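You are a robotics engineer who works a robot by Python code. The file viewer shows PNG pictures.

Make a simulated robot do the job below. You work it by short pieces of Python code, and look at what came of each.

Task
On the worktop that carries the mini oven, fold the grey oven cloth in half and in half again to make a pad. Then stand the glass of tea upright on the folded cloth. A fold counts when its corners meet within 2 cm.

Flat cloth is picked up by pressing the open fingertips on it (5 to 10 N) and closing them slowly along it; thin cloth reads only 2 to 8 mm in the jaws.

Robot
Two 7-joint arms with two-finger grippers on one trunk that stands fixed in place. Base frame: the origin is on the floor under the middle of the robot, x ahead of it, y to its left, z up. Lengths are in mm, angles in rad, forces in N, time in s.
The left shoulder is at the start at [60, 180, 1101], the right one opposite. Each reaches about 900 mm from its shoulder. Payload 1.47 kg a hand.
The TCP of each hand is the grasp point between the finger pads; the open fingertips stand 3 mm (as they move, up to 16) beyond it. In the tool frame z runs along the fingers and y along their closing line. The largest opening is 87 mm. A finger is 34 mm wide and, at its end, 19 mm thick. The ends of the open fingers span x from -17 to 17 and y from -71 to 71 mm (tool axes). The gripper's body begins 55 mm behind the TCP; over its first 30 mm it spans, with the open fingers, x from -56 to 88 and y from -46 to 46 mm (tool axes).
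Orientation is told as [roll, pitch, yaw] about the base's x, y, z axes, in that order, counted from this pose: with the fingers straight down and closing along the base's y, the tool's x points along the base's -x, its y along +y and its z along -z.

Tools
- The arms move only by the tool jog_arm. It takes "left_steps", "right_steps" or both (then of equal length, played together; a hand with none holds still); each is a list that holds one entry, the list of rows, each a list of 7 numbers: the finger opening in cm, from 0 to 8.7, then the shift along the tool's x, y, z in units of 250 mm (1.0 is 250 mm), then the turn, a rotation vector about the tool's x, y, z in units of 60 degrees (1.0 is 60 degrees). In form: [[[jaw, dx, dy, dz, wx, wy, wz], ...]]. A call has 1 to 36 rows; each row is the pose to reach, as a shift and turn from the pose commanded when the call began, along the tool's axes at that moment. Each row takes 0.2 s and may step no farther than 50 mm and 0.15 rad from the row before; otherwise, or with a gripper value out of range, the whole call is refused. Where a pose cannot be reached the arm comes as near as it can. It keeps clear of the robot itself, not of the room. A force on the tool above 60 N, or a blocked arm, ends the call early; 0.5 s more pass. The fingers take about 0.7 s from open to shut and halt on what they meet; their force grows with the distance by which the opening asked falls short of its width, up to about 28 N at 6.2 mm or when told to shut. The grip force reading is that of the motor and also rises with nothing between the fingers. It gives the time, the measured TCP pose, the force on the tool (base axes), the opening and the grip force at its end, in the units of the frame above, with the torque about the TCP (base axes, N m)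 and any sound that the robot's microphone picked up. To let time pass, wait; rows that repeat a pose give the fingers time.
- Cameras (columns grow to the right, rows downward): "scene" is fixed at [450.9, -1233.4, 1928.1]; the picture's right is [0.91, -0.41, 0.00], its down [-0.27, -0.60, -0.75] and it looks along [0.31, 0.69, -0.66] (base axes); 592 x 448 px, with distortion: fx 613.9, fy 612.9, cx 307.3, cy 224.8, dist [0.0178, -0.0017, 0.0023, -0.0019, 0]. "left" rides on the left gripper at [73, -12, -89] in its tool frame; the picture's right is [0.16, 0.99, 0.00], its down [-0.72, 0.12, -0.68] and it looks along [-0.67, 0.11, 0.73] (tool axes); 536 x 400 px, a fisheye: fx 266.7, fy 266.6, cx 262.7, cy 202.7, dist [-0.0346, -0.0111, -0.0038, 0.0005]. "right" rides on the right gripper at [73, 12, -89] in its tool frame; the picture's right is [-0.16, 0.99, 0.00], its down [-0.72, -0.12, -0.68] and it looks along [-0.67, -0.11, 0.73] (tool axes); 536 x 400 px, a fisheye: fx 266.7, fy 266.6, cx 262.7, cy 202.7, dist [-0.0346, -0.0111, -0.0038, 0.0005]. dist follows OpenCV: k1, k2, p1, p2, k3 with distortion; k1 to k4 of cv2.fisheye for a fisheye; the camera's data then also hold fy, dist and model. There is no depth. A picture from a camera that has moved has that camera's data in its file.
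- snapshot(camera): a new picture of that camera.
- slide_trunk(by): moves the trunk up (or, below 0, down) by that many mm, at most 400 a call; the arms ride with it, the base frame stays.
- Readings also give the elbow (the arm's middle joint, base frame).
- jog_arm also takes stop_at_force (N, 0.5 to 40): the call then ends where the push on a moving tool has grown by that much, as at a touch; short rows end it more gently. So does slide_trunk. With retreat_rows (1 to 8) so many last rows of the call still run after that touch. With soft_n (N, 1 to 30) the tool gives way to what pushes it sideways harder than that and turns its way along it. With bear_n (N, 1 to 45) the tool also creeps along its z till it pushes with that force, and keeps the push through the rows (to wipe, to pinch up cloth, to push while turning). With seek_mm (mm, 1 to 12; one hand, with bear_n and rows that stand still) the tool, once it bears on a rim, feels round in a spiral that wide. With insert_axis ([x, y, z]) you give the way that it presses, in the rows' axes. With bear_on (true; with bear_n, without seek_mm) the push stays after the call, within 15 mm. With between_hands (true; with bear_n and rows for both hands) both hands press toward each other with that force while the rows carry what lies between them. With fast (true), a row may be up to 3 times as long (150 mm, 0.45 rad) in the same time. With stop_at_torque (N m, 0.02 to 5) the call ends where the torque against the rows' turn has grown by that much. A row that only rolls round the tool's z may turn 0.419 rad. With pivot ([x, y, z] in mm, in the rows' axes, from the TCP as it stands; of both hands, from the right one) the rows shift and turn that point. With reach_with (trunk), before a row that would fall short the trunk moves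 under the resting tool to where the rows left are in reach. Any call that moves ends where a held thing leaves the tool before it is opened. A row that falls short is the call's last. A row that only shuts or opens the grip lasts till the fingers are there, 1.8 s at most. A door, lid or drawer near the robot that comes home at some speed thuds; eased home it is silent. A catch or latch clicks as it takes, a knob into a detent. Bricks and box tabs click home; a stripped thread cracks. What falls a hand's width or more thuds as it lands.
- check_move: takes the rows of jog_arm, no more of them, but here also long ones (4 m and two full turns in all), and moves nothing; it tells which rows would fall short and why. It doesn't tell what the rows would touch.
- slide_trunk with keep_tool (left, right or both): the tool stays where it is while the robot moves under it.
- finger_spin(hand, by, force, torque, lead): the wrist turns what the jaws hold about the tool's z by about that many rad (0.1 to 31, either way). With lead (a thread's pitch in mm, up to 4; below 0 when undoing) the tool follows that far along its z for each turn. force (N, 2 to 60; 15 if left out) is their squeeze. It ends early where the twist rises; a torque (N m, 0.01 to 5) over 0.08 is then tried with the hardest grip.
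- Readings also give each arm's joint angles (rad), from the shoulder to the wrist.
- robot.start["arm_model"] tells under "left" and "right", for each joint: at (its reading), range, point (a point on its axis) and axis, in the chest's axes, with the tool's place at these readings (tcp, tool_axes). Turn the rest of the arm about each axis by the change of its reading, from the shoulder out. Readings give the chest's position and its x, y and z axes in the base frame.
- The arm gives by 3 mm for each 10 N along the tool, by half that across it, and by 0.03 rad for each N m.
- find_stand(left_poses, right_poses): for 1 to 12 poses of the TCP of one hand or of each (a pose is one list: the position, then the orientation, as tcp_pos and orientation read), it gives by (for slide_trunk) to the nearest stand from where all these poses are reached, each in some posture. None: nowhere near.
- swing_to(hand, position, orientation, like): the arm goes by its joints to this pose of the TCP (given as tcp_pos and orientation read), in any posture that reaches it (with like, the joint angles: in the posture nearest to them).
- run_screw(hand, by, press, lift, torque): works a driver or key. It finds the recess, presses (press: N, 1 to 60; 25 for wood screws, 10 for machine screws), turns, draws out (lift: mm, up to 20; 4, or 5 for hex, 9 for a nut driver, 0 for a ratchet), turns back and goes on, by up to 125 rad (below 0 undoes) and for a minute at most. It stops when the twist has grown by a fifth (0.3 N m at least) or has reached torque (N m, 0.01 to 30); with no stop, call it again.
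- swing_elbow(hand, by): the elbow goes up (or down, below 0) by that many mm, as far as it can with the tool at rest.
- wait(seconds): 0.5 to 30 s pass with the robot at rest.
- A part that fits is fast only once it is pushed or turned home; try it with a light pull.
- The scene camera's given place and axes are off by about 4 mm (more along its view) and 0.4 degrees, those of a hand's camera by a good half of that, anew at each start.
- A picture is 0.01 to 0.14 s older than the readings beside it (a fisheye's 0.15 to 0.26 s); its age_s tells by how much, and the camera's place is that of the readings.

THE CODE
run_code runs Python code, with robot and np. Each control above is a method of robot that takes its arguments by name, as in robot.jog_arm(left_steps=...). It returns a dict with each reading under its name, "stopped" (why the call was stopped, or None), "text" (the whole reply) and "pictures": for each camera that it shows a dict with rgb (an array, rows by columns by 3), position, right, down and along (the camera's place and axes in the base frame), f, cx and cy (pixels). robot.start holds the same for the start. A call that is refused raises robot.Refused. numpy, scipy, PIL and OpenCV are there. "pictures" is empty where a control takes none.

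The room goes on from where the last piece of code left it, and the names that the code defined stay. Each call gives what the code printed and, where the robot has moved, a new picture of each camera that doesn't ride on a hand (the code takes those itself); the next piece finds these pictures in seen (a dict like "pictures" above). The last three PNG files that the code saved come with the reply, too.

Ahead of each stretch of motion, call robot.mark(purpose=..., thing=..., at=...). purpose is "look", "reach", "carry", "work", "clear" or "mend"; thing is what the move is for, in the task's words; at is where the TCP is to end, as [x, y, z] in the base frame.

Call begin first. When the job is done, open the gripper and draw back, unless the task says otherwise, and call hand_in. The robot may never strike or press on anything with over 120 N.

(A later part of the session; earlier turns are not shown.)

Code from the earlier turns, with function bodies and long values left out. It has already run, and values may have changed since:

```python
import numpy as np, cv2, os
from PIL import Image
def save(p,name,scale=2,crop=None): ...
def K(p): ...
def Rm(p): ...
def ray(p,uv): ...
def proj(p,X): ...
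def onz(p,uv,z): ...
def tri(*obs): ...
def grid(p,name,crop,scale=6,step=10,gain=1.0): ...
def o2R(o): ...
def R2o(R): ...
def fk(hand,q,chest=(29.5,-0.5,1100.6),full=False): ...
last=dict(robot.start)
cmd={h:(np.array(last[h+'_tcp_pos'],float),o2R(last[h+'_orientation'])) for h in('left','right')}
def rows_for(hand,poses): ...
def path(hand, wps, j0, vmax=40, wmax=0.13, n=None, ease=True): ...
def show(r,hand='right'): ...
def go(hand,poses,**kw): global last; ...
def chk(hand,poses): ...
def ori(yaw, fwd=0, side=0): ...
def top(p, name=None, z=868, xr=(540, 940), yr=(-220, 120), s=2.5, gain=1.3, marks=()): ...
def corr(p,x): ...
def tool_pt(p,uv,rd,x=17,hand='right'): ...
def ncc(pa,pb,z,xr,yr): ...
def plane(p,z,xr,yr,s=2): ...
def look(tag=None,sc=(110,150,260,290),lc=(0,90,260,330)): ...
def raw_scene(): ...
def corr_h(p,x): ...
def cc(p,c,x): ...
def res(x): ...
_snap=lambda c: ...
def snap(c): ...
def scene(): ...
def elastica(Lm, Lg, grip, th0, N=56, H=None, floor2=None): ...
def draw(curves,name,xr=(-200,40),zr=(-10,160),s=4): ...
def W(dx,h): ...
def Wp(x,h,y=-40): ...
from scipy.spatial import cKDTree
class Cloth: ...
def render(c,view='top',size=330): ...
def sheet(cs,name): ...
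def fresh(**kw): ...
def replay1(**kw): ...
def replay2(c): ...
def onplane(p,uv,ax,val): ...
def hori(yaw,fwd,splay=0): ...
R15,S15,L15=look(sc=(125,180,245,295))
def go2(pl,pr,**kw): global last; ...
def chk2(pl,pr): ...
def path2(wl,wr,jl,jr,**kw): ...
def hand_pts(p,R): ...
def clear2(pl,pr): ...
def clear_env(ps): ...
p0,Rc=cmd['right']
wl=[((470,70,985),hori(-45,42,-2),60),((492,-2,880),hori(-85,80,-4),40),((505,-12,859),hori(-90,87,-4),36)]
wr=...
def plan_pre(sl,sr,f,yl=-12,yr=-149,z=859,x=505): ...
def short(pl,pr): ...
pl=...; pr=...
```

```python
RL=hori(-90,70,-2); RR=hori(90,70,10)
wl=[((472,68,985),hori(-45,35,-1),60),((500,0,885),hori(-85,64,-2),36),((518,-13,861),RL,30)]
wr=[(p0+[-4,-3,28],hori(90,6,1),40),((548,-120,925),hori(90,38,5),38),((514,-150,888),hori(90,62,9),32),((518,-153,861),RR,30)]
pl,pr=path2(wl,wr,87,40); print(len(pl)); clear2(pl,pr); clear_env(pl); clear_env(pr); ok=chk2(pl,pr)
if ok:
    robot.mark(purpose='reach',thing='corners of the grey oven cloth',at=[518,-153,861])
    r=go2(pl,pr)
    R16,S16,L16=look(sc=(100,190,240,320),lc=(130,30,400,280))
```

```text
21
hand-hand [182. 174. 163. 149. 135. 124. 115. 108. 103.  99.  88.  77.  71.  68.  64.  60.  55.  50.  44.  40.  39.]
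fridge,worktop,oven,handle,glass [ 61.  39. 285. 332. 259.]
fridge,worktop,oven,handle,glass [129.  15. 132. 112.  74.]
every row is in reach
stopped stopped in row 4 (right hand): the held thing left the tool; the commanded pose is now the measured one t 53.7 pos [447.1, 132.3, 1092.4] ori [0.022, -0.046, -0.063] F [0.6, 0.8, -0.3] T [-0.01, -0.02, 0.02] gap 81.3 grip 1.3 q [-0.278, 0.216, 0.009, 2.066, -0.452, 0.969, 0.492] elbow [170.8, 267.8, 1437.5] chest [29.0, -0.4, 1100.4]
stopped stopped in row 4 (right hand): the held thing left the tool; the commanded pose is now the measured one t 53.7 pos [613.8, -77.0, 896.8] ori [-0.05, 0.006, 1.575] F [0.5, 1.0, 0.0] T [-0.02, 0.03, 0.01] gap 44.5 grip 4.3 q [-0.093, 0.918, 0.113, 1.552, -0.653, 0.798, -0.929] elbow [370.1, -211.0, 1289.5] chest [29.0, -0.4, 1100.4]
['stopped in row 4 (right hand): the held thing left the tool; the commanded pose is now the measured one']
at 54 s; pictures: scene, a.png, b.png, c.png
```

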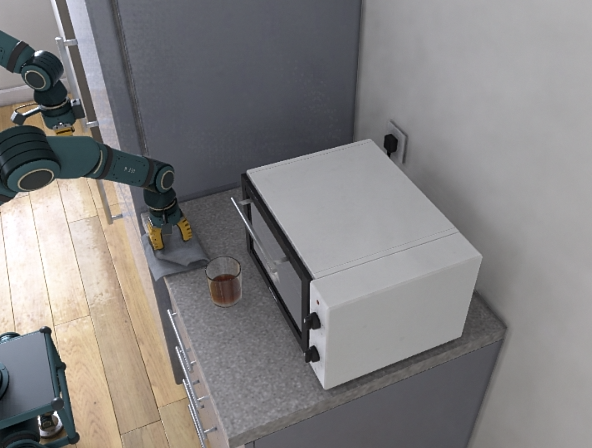

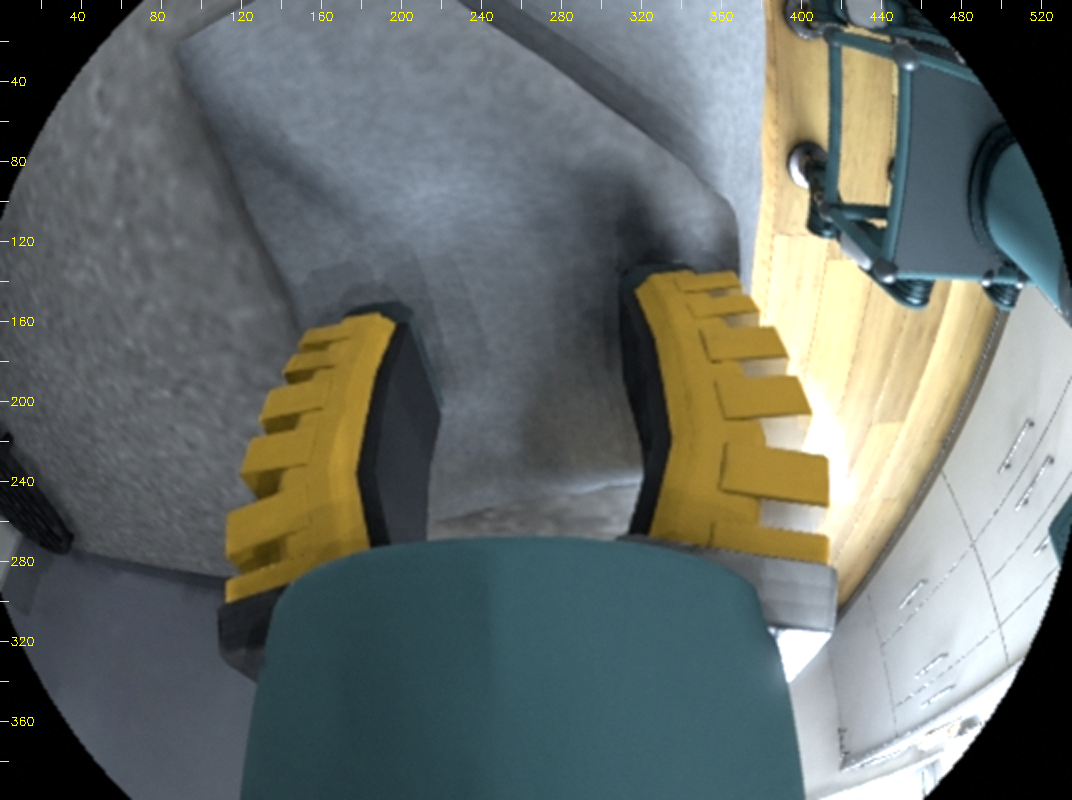

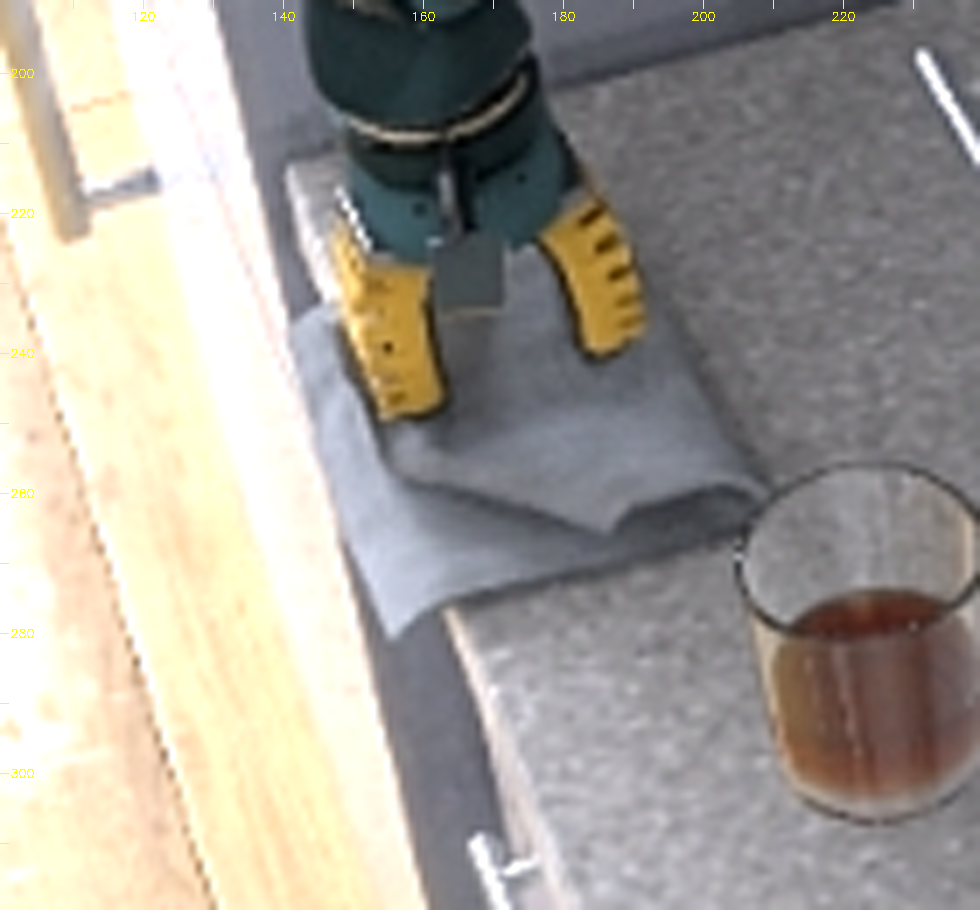

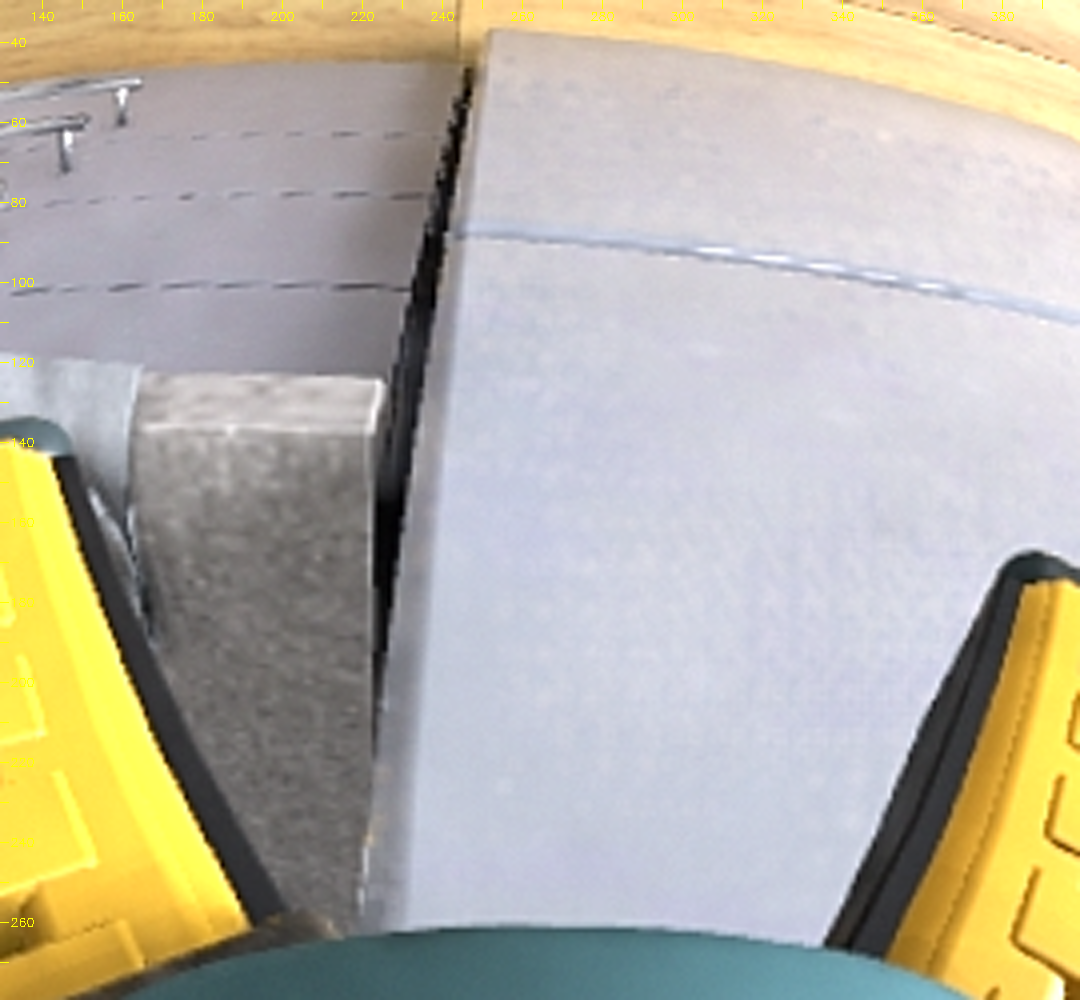

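```python
def quant(ps,j0):
    out=[];cur=j0; fin=ps[-1][2]
    for p,R,j in ps:
        if abs(j-cur)>=3.2 and (abs(j-fin)>=3.2): cur=j
        elif abs(j-fin)<3.2 and cur!=fin: cur=fin
        out.append((p,R,cur))
    return out
wr=[((603,-85,920),hori(90,12,2),40),((548,-120,925),hori(90,38,5),38),((514,-150,888),hori(90,62,9),32),((518,-153,861),RR,30)]
pl,pr=path2(wl,wr,80,40); pl=quant(pl,81); pr=quant(pr,40); print(len(pl)); clear2(pl,pr); clear_env(pl); clear_env(pr); ok=chk2(pl,pr)
if ok:
    robot.mark(purpose='reach',thing='corners of the grey oven cloth',at=[518,-153,861])
    r=go2(pl,pr)
    R16,S16,L16=look(sc=(100,190,240,320),lc=(130,30,400,280))
```

```text
20
hand-hand [168. 161. 152. 139. 127. 117. 109. 104.  99.  90.  79.  72.  68.  65.  60.  56.  51.  44.  40.  39.]
fridge,worktop,oven,handle,glass [ 61.  39. 285. 332. 259.]
fridge,worktop,oven,handle,glass [131.  27. 135. 113.  76.]
every row is in reach
stopped None t 59.7 pos [516.7, -12.9, 861.4] ori [1.219, -0.001, -1.603] F [0.5, -0.6, 0.4] T [0.03, -0.01, -0.01] gap 31.3 grip 4.8 q [-0.113, 1.203, 0.265, 2.232, -2.775, 1.576, 1.058] elbow [412.9, 165.2, 1208.1] chest [29.8, 0.4, 1099.1]
stopped None t 59.7 pos [516.9, -153.5, 860.1] ori [-1.22, -0.002, 1.742] F [-0.3, 0.6, -0.1] T [-0.02, -0.02, -0.01] gap 31.0 grip 4.6 q [-0.768, 1.499, -0.948, 2.388, 0.014, -1.539, -0.864] elbow [343.2, 37.0, 1182.7] chest [29.8, 0.4, 1099.1]
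at 60 s; pictures: scene, a.png, b.png, c.png
```

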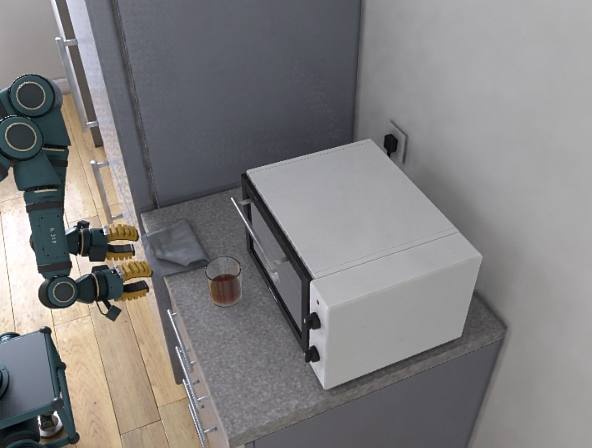

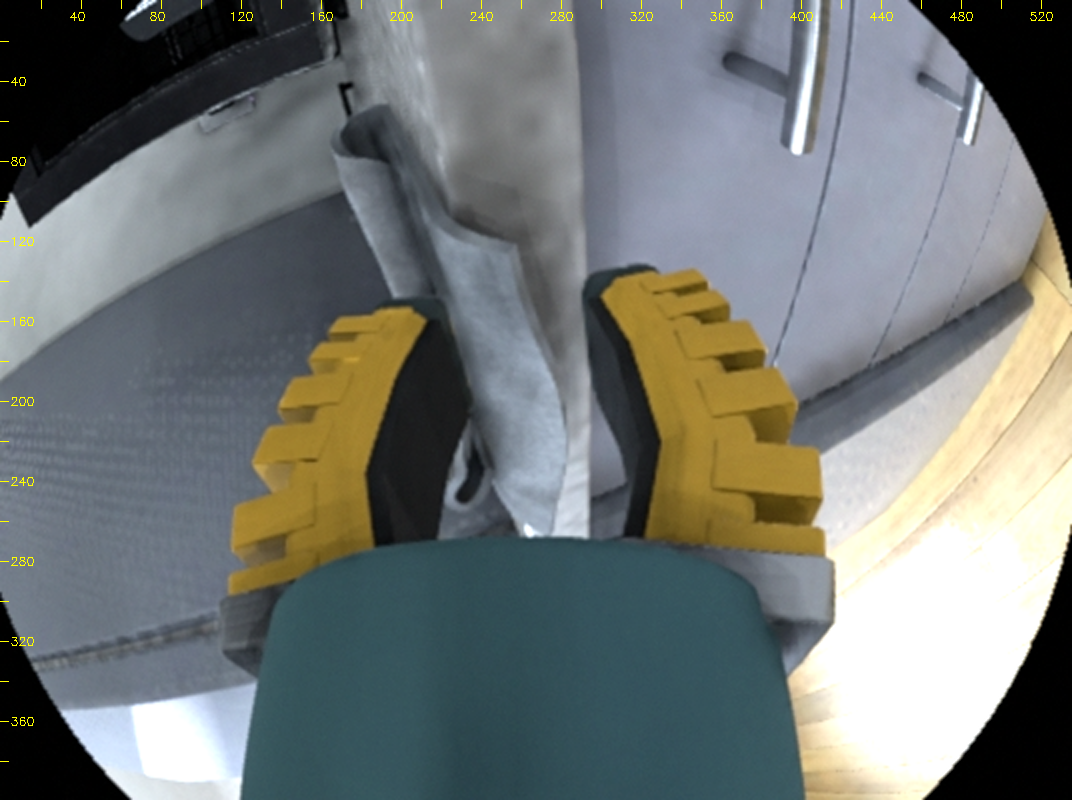

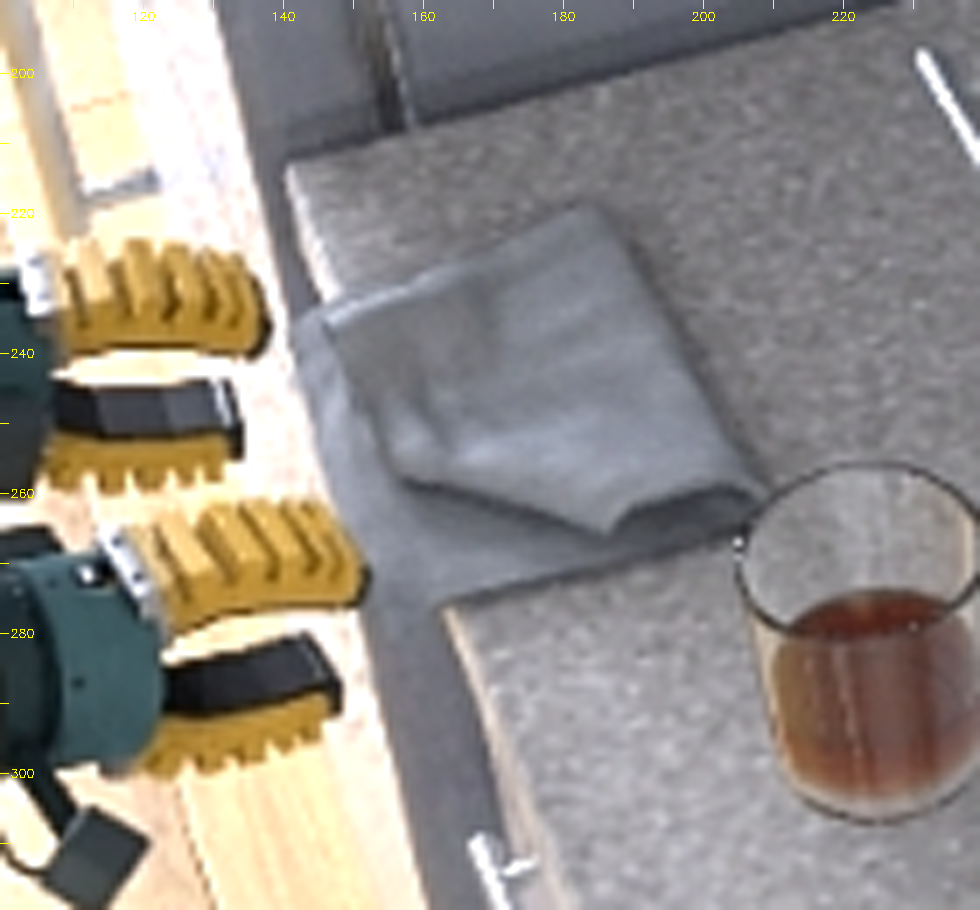

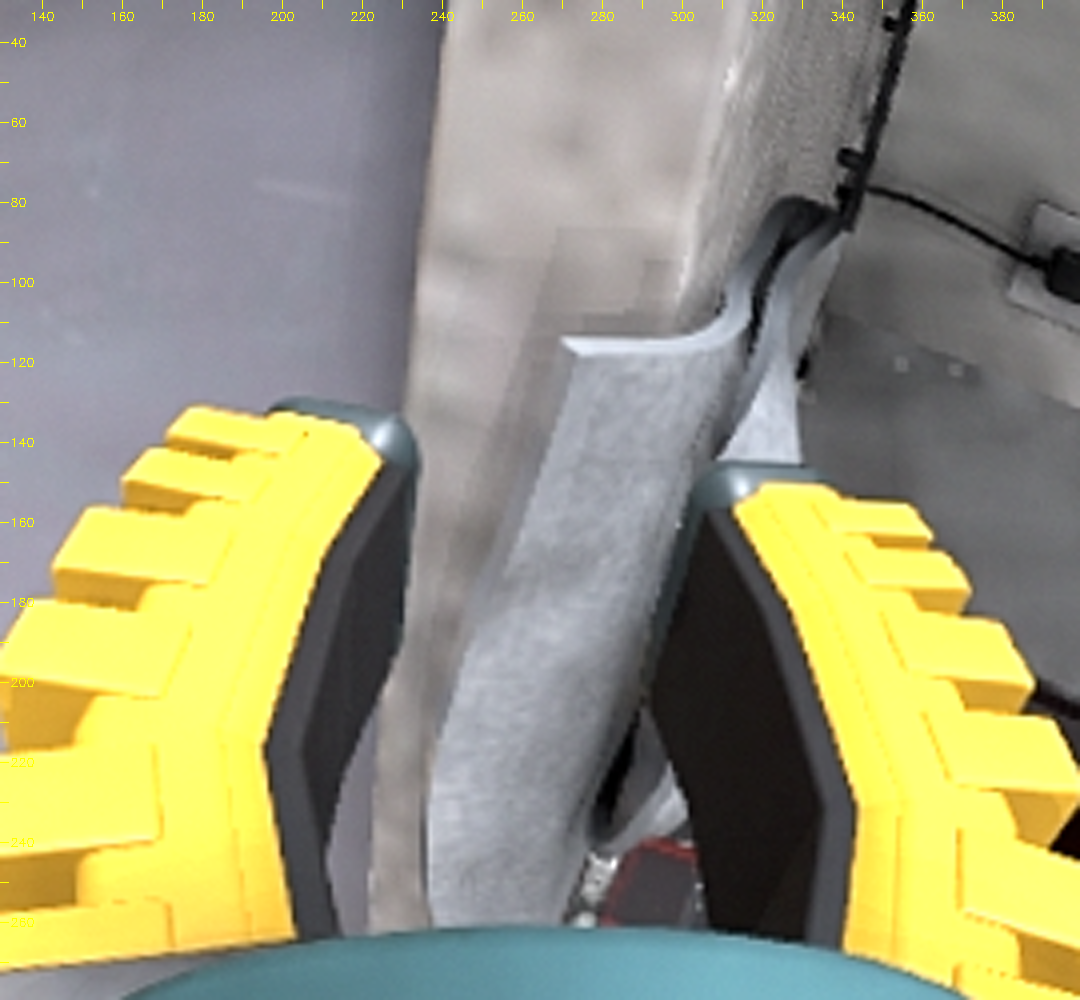

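```python
print('A',tri((R16,(258,121)),(S16,(155.3,281))),'B',tri((L16,(270,114)),(S16,(141.3,237))))
print([onplane(R16,uv,1,-165) for uv in [(258,121),(240,116),(225,109),(213,97)]])
print([onplane(L16,uv,1,4.5) for uv in [(270,114),(295,114),(308,110),(313,100)]])
print('edge',[onplane(R16,uv,0,548) for uv in [(262,150),(275,180),(283,215)]],[onplane(L16,uv,0,550) for uv in [(267,140),(255,175),(241,215)]])
print('slab',onplane(L16,(300,100),2,862),onplane(L16,(313,40),2,862),onplane(L16,(236,80),0,569),onplane(R16,(290,60),0,570))
for sq in ([(550,862,70,-81),(530,980,70,-85),(530,1090,70,-90),(610,1070,70,-95),(680,995,65,-95),(640,950,58,-95),(590,895,50,-95)],):
    pl=[(np.array([x,yc+68,z]),hori(-90,f_,-2),0) for x,z,f_,yc in sq]; pr=[(np.array([x,yc-68,z]),hori(90,f_,10),0) for x,z,f_,yc in sq]
    print(short(pl,pr))
```

```text
A (array([ 544.7, -163.8,  850.1]), [np.float64(2.0), np.float64(2.0)]) B (array([548.5,   5.3, 849.4]), [np.float64(2.3), np.float64(2.3)])
[array([ 545.5, -165. ,  848.7]), array([ 554.5, -165. ,  855. ]), array([ 565.6, -165. ,  859.9]), array([ 583.5, -165. ,  862.5])]
[array([546.4,   4.5, 848.1]), array([555.3,   4.5, 858.8]), array([566. ,   4.5, 863.5]), array([584.4,   4.5, 862.9])]
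edge [array([ 548. , -143.9,  847.9]), array([ 548. , -117. ,  842.2]), array([548. , -77. , 838.5])] [array([550. , -12.8, 848.1]), array([550. , -38.8, 844.8]), array([550. , -77.2, 839.4])]
slab [540.   18.7 862. ] [537.4  47.4 862. ] [569.    9.7 818.1] [ 570.  -182.6  818.7]
every row is in reach
at 60 s; pictures: scene
```

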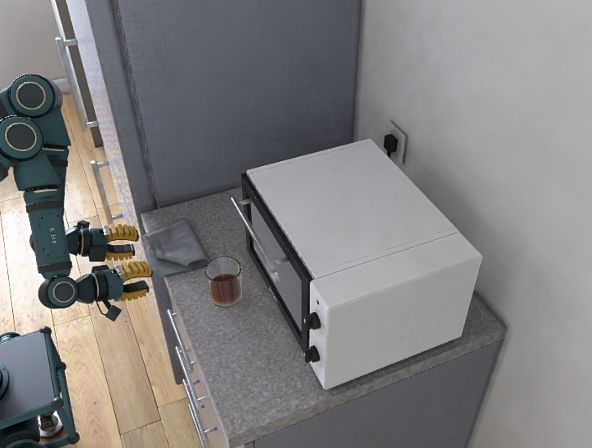

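```python
def seq(h,R,y0,y1):
    xs=[(523,859.5,30),(532,857,30),(542,856.5,30),(549,857,30),(551,858.5,22),(551.5,860.5,14),(551.5,862,6),(551.5,862.5,0),(551.5,862.5,0),(551.5,862.5,0)]
    return [(np.array([x,y0+(y1-y0)*min(1,(x-518)/31),z]),R,j) for x,z,j in xs]
pl=seq('left',RL,-13,-12); pr=seq('right',RR,-153,-150.5)
if chk2(pl,pr):
    robot.mark(purpose='reach',thing='corners of the grey oven cloth',at=[551.5,-150.5,862.5])
    r=go2(pl,pr)
    R17,S17,L17=look(sc=(100,190,240,320),lc=(130,30,400,280))
```

```text
every row is in reach
stopped None t 66.9 pos [549.4, -12.4, 863.2] ori [1.221, -0.001, -1.603] F [0.6, 0.1, 0.4] T [-0.01, 0.03, 0.01] gap 3.5 grip 6.4 q [-0.101, 1.185, 0.251, 2.149, -2.793, 1.478, 1.033] elbow [405.4, 174.2, 1213.0] chest [30.6, 0.7, 1099.7]
stopped None t 66.9 pos [551.4, -150.7, 861.6] ori [-1.22, -0.002, 1.744] F [-0.3, -1.2, 0.0] T [0.03, 0.04, 0.01] gap 7.4 grip 5.7 q [-0.766, 1.494, -0.979, 2.295, -0.012, -1.443, -0.845] elbow [345.7, 33.3, 1186.6] chest [30.6, 0.7, 1099.7]
at 67 s; pictures: scene, a.png, b.png, c.png
```

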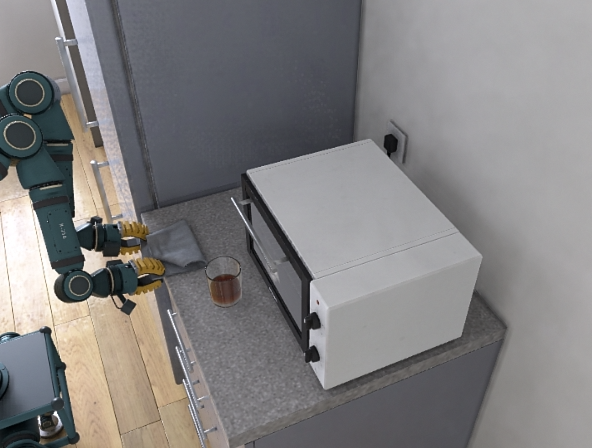

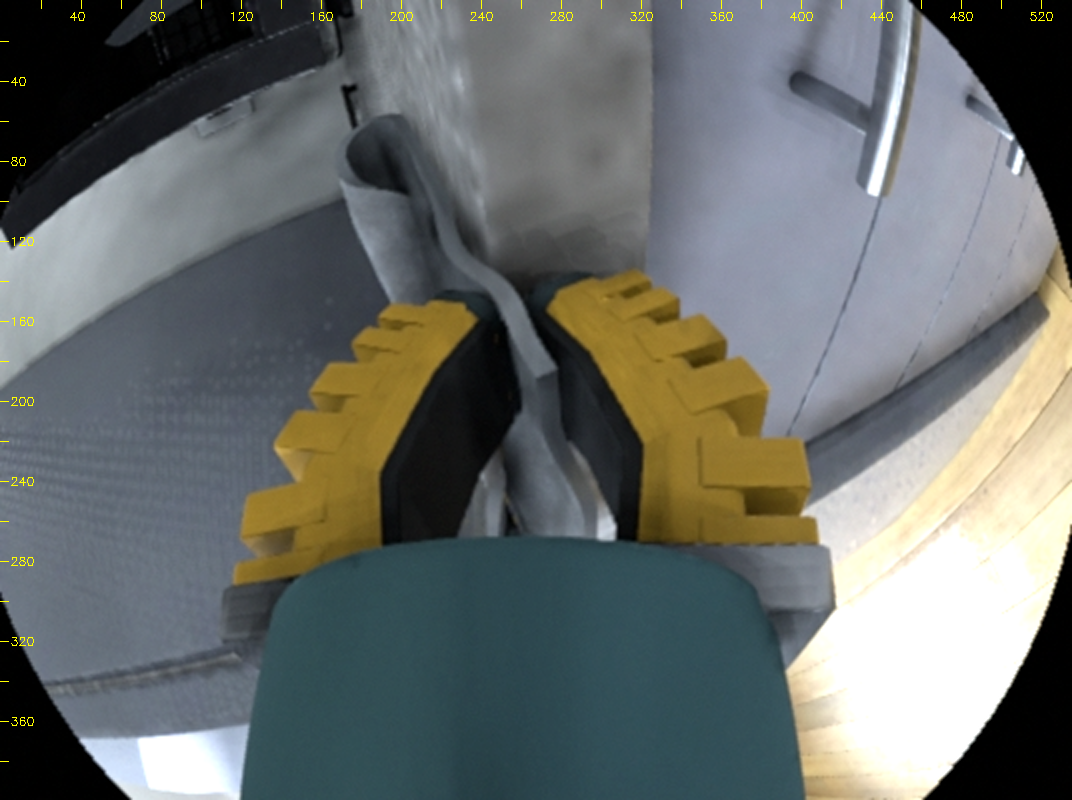

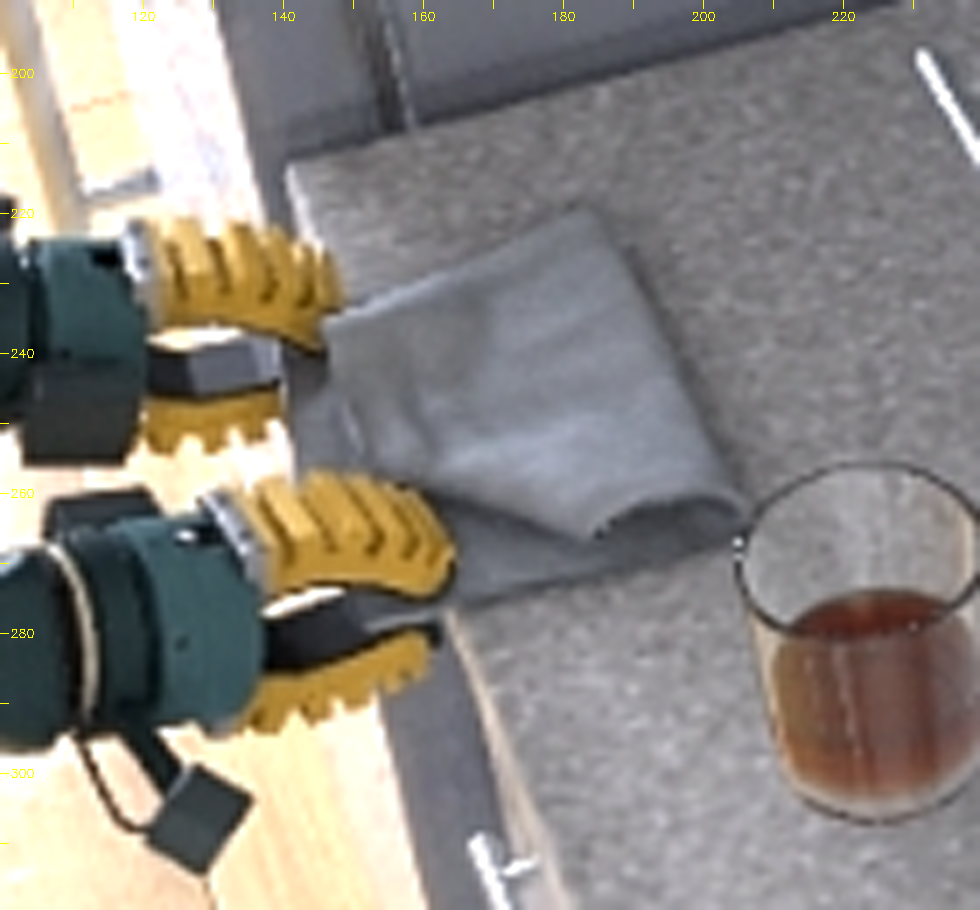

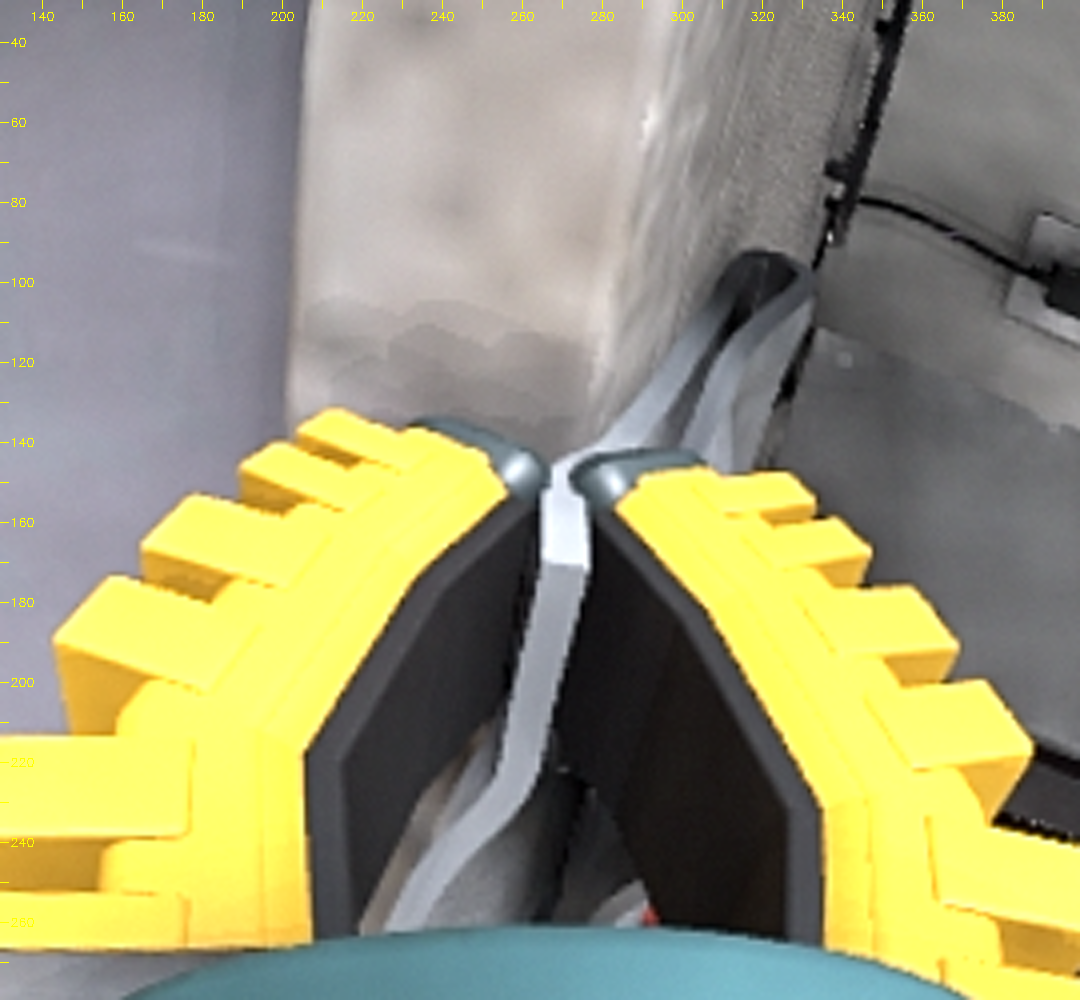

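```python
Ra=snap('right'); La=snap('left')
Image.fromarray(np.hstack([cv2.resize(p['rgb'][100:270,190:340],None,fx=4,fy=4,interpolation=cv2.INTER_CUBIC) for p in (La,Ra)])).save('a.png')
HS=69.3
def two(sq):
    return ([(np.array([x-0.,yc+HS,z]),hori(-90,f_,-2),0) for x,z,f_,yc in sq],[(np.array([x,yc-HS,z]),hori(90,f_,10),0) for x,z,f_,yc in sq])
wl,wr=two([(547,885,70,-81.3),(538,960,70,-85),(535,1040,70,-88),(535,1100,70,-90)])
pl,pr=path2(wl,wr,0,0,vmax=24); print(len(pl)); clear_env(pl); clear_env(pr); ok=chk2(pl,pr)
```

```text
14
fridge,worktop,oven,handle,glass [ 70.  10. 258. 253. 242.]
fridge,worktop,oven,handle,glass [223.   8. 207. 183. 128.]
every row is in reach
at 67 s; pictures: scene, a.png
```

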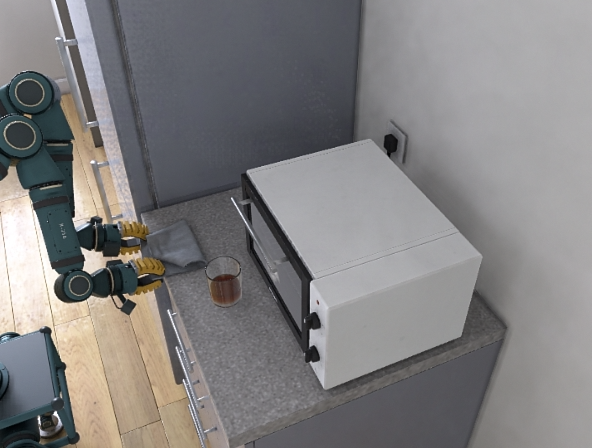

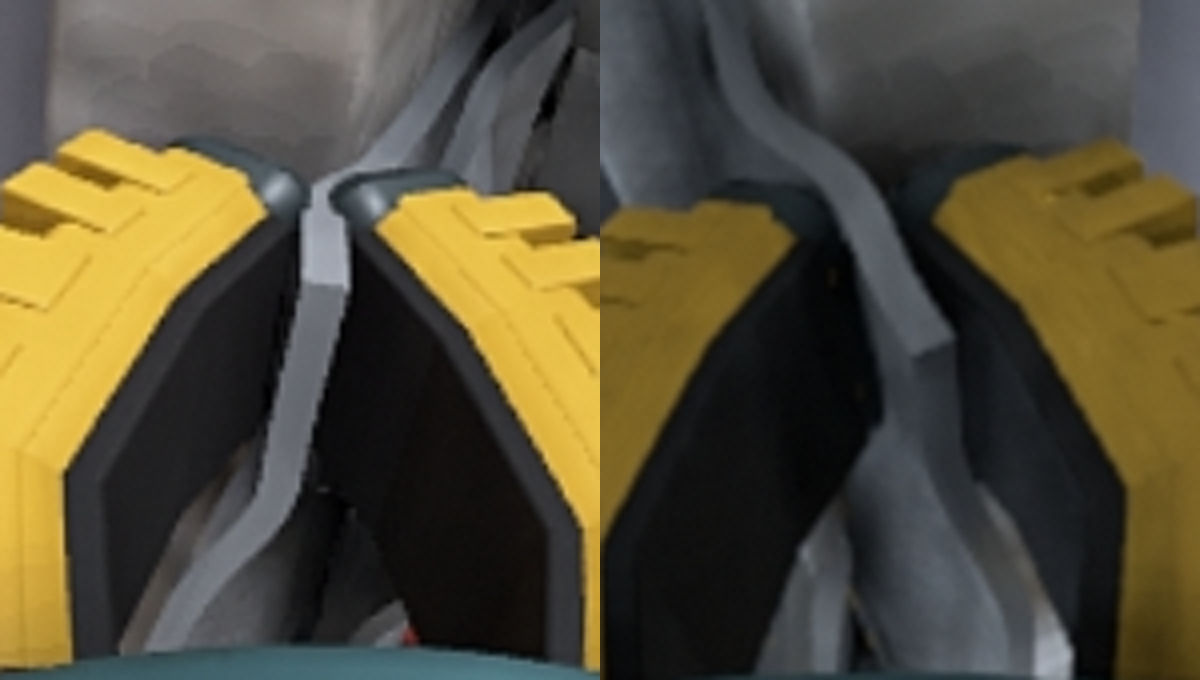

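```python
r=go2([(cmd['left'][0],RL,0)]*2,[(cmd['right'][0],RR,0)]*2)
Ra=snap('right'); La=snap('left')
Image.fromarray(np.hstack([cv2.resize(p['rgb'][100:270,190:340],None,fx=4,fy=4,interpolation=cv2.INTER_CUBIC) for p in (La,Ra)])).save('a.png')
```

```text
stopped None t 67.4 pos [549.4, -12.4, 863.2] ori [1.221, -0.001, -1.603] F [-1.0, -0.9, 0.5] T [0.01, 0.02, 0.0] gap 3.5 grip 6.6 q [-0.101, 1.185, 0.251, 2.149, -2.793, 1.478, 1.033] elbow [405.4, 174.2, 1213.0] chest [30.6, 0.7, 1099.7]
stopped None t 67.4 pos [551.4, -150.7, 861.6] ori [-1.22, -0.002, 1.744] F [-0.3, 1.2, 0.3] T [0.0, 0.01, -0.02] gap 7.4 grip 5.6 q [-0.766, 1.494, -0.979, 2.295, -0.012, -1.443, -0.845] elbow [345.7, 33.3, 1186.6] chest [30.6, 0.7, 1099.7]
at 67 s; pictures: scene, a.png
```

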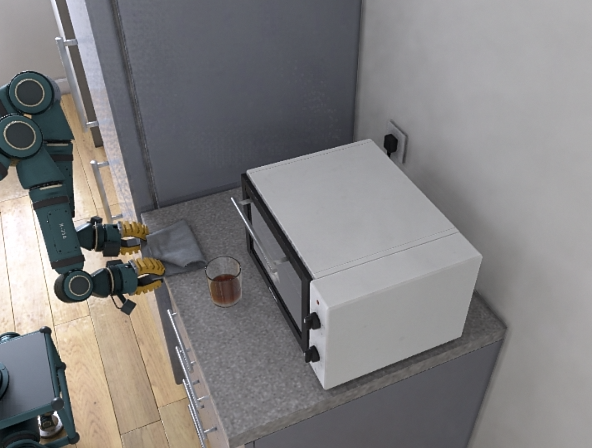

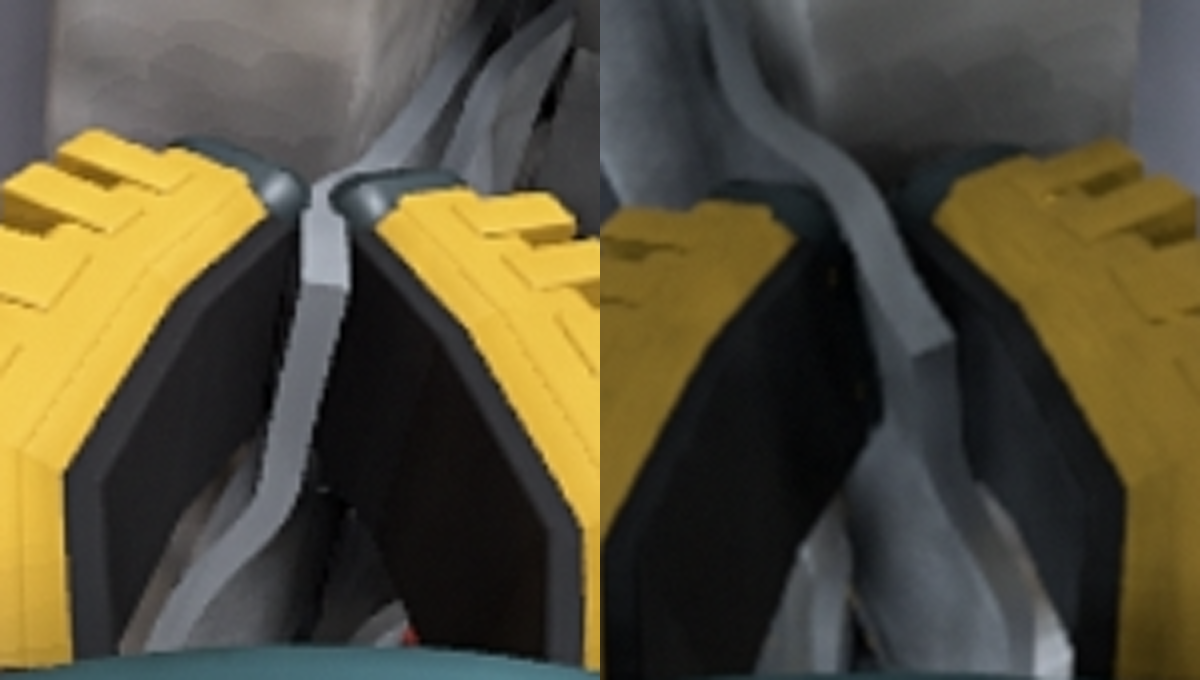

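```python
pL=cmd['left'][0]+[2,0,0]; pR=cmd['right'][0]
r=go2([(pL,RL,7)]+[(pL,RL,0)]*3,[(pR,RR,11)]+[(pR,RR,0)]*3)
Ra=snap('right'); La=snap('left')
Image.fromarray(np.hstack([cv2.resize(p['rgb'][100:270,190:340],None,fx=4,fy=4,interpolation=cv2.INTER_CUBIC) for p in (La,Ra)])).save('a.png')
```

```text
stopped None t 69.1 pos [553.0, -13.1, 863.5] ori [1.221, -0.001, -1.603] F [0.5, -0.8, 0.7] T [0.0, 0.0, 0.02] gap 0.2 grip 22.0 q [-0.101, 1.183, 0.251, 2.145, -2.793, 1.471, 1.031] elbow [409.4, 175.3, 1210.4] chest [30.5, 0.7, 1099.7]
stopped None t 69.1 pos [551.0, -150.6, 861.9] ori [-1.222, -0.002, 1.744] F [-0.4, 0.6, 1.7] T [-0.02, -0.01, 0.01] gap 0.4 grip 23.1 q [-0.768, 1.492, -0.977, 2.297, -0.012, -1.445, -0.845] elbow [345.7, 33.3, 1186.6] chest [30.5, 0.7, 1099.7]
at 71 s; pictures: scene, a.png
```

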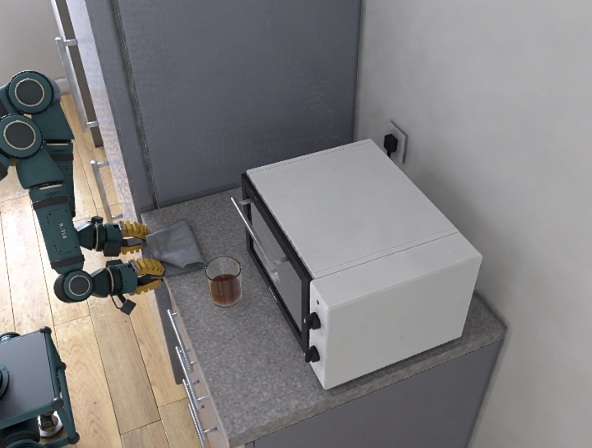

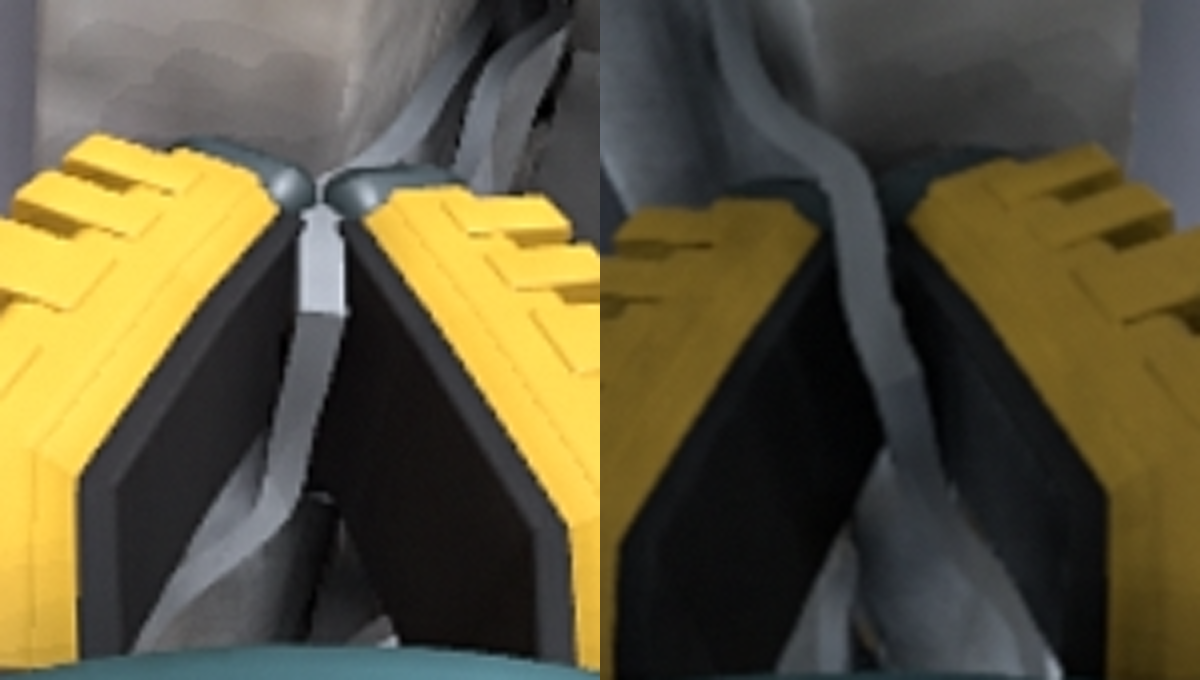

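```python
HS=68.8
wl,wr=two([(547,885,70,-81.8),(538,960,70,-85),(535,1040,70,-88),(535,1100,70,-90)])
pl,pr=path2(wl,wr,0,0,vmax=24)
robot.mark(purpose='mend',thing='grey oven cloth',at=wr[-1][0].tolist())
r=go2(pl,pr)
R18,S18,L18=look(sc=(80,140,240,300),lc=(0,0,300,280))
```

```text
stopped None t 74.3 pos [535.7, -21.6, 1099.3] ori [1.218, -0.002, -1.604] F [0.3, 0.0, -0.4] T [0.04, 0.01, 0.03] gap 0.2 grip 22.0 q [-0.18, 0.569, 0.494, 2.288, -2.318, 1.161, 0.749] elbow [277.4, 226.5, 1390.2] chest [30.9, 0.7, 1099.5]
stopped None t 74.3 pos [534.5, -158.8, 1099.8] ori [-1.22, -0.002, 1.744] F [0.4, 0.0, 0.0] T [-0.03, 0.03, -0.02] gap 0.4 grip 23.0 q [-1.243, 0.967, -1.543, 2.47, -0.581, -1.045, -0.712] elbow [189.5, 5.4, 1387.2] chest [30.9, 0.7, 1099.5]
at 76 s; pictures: scene, a.png, b.png, c.png
```

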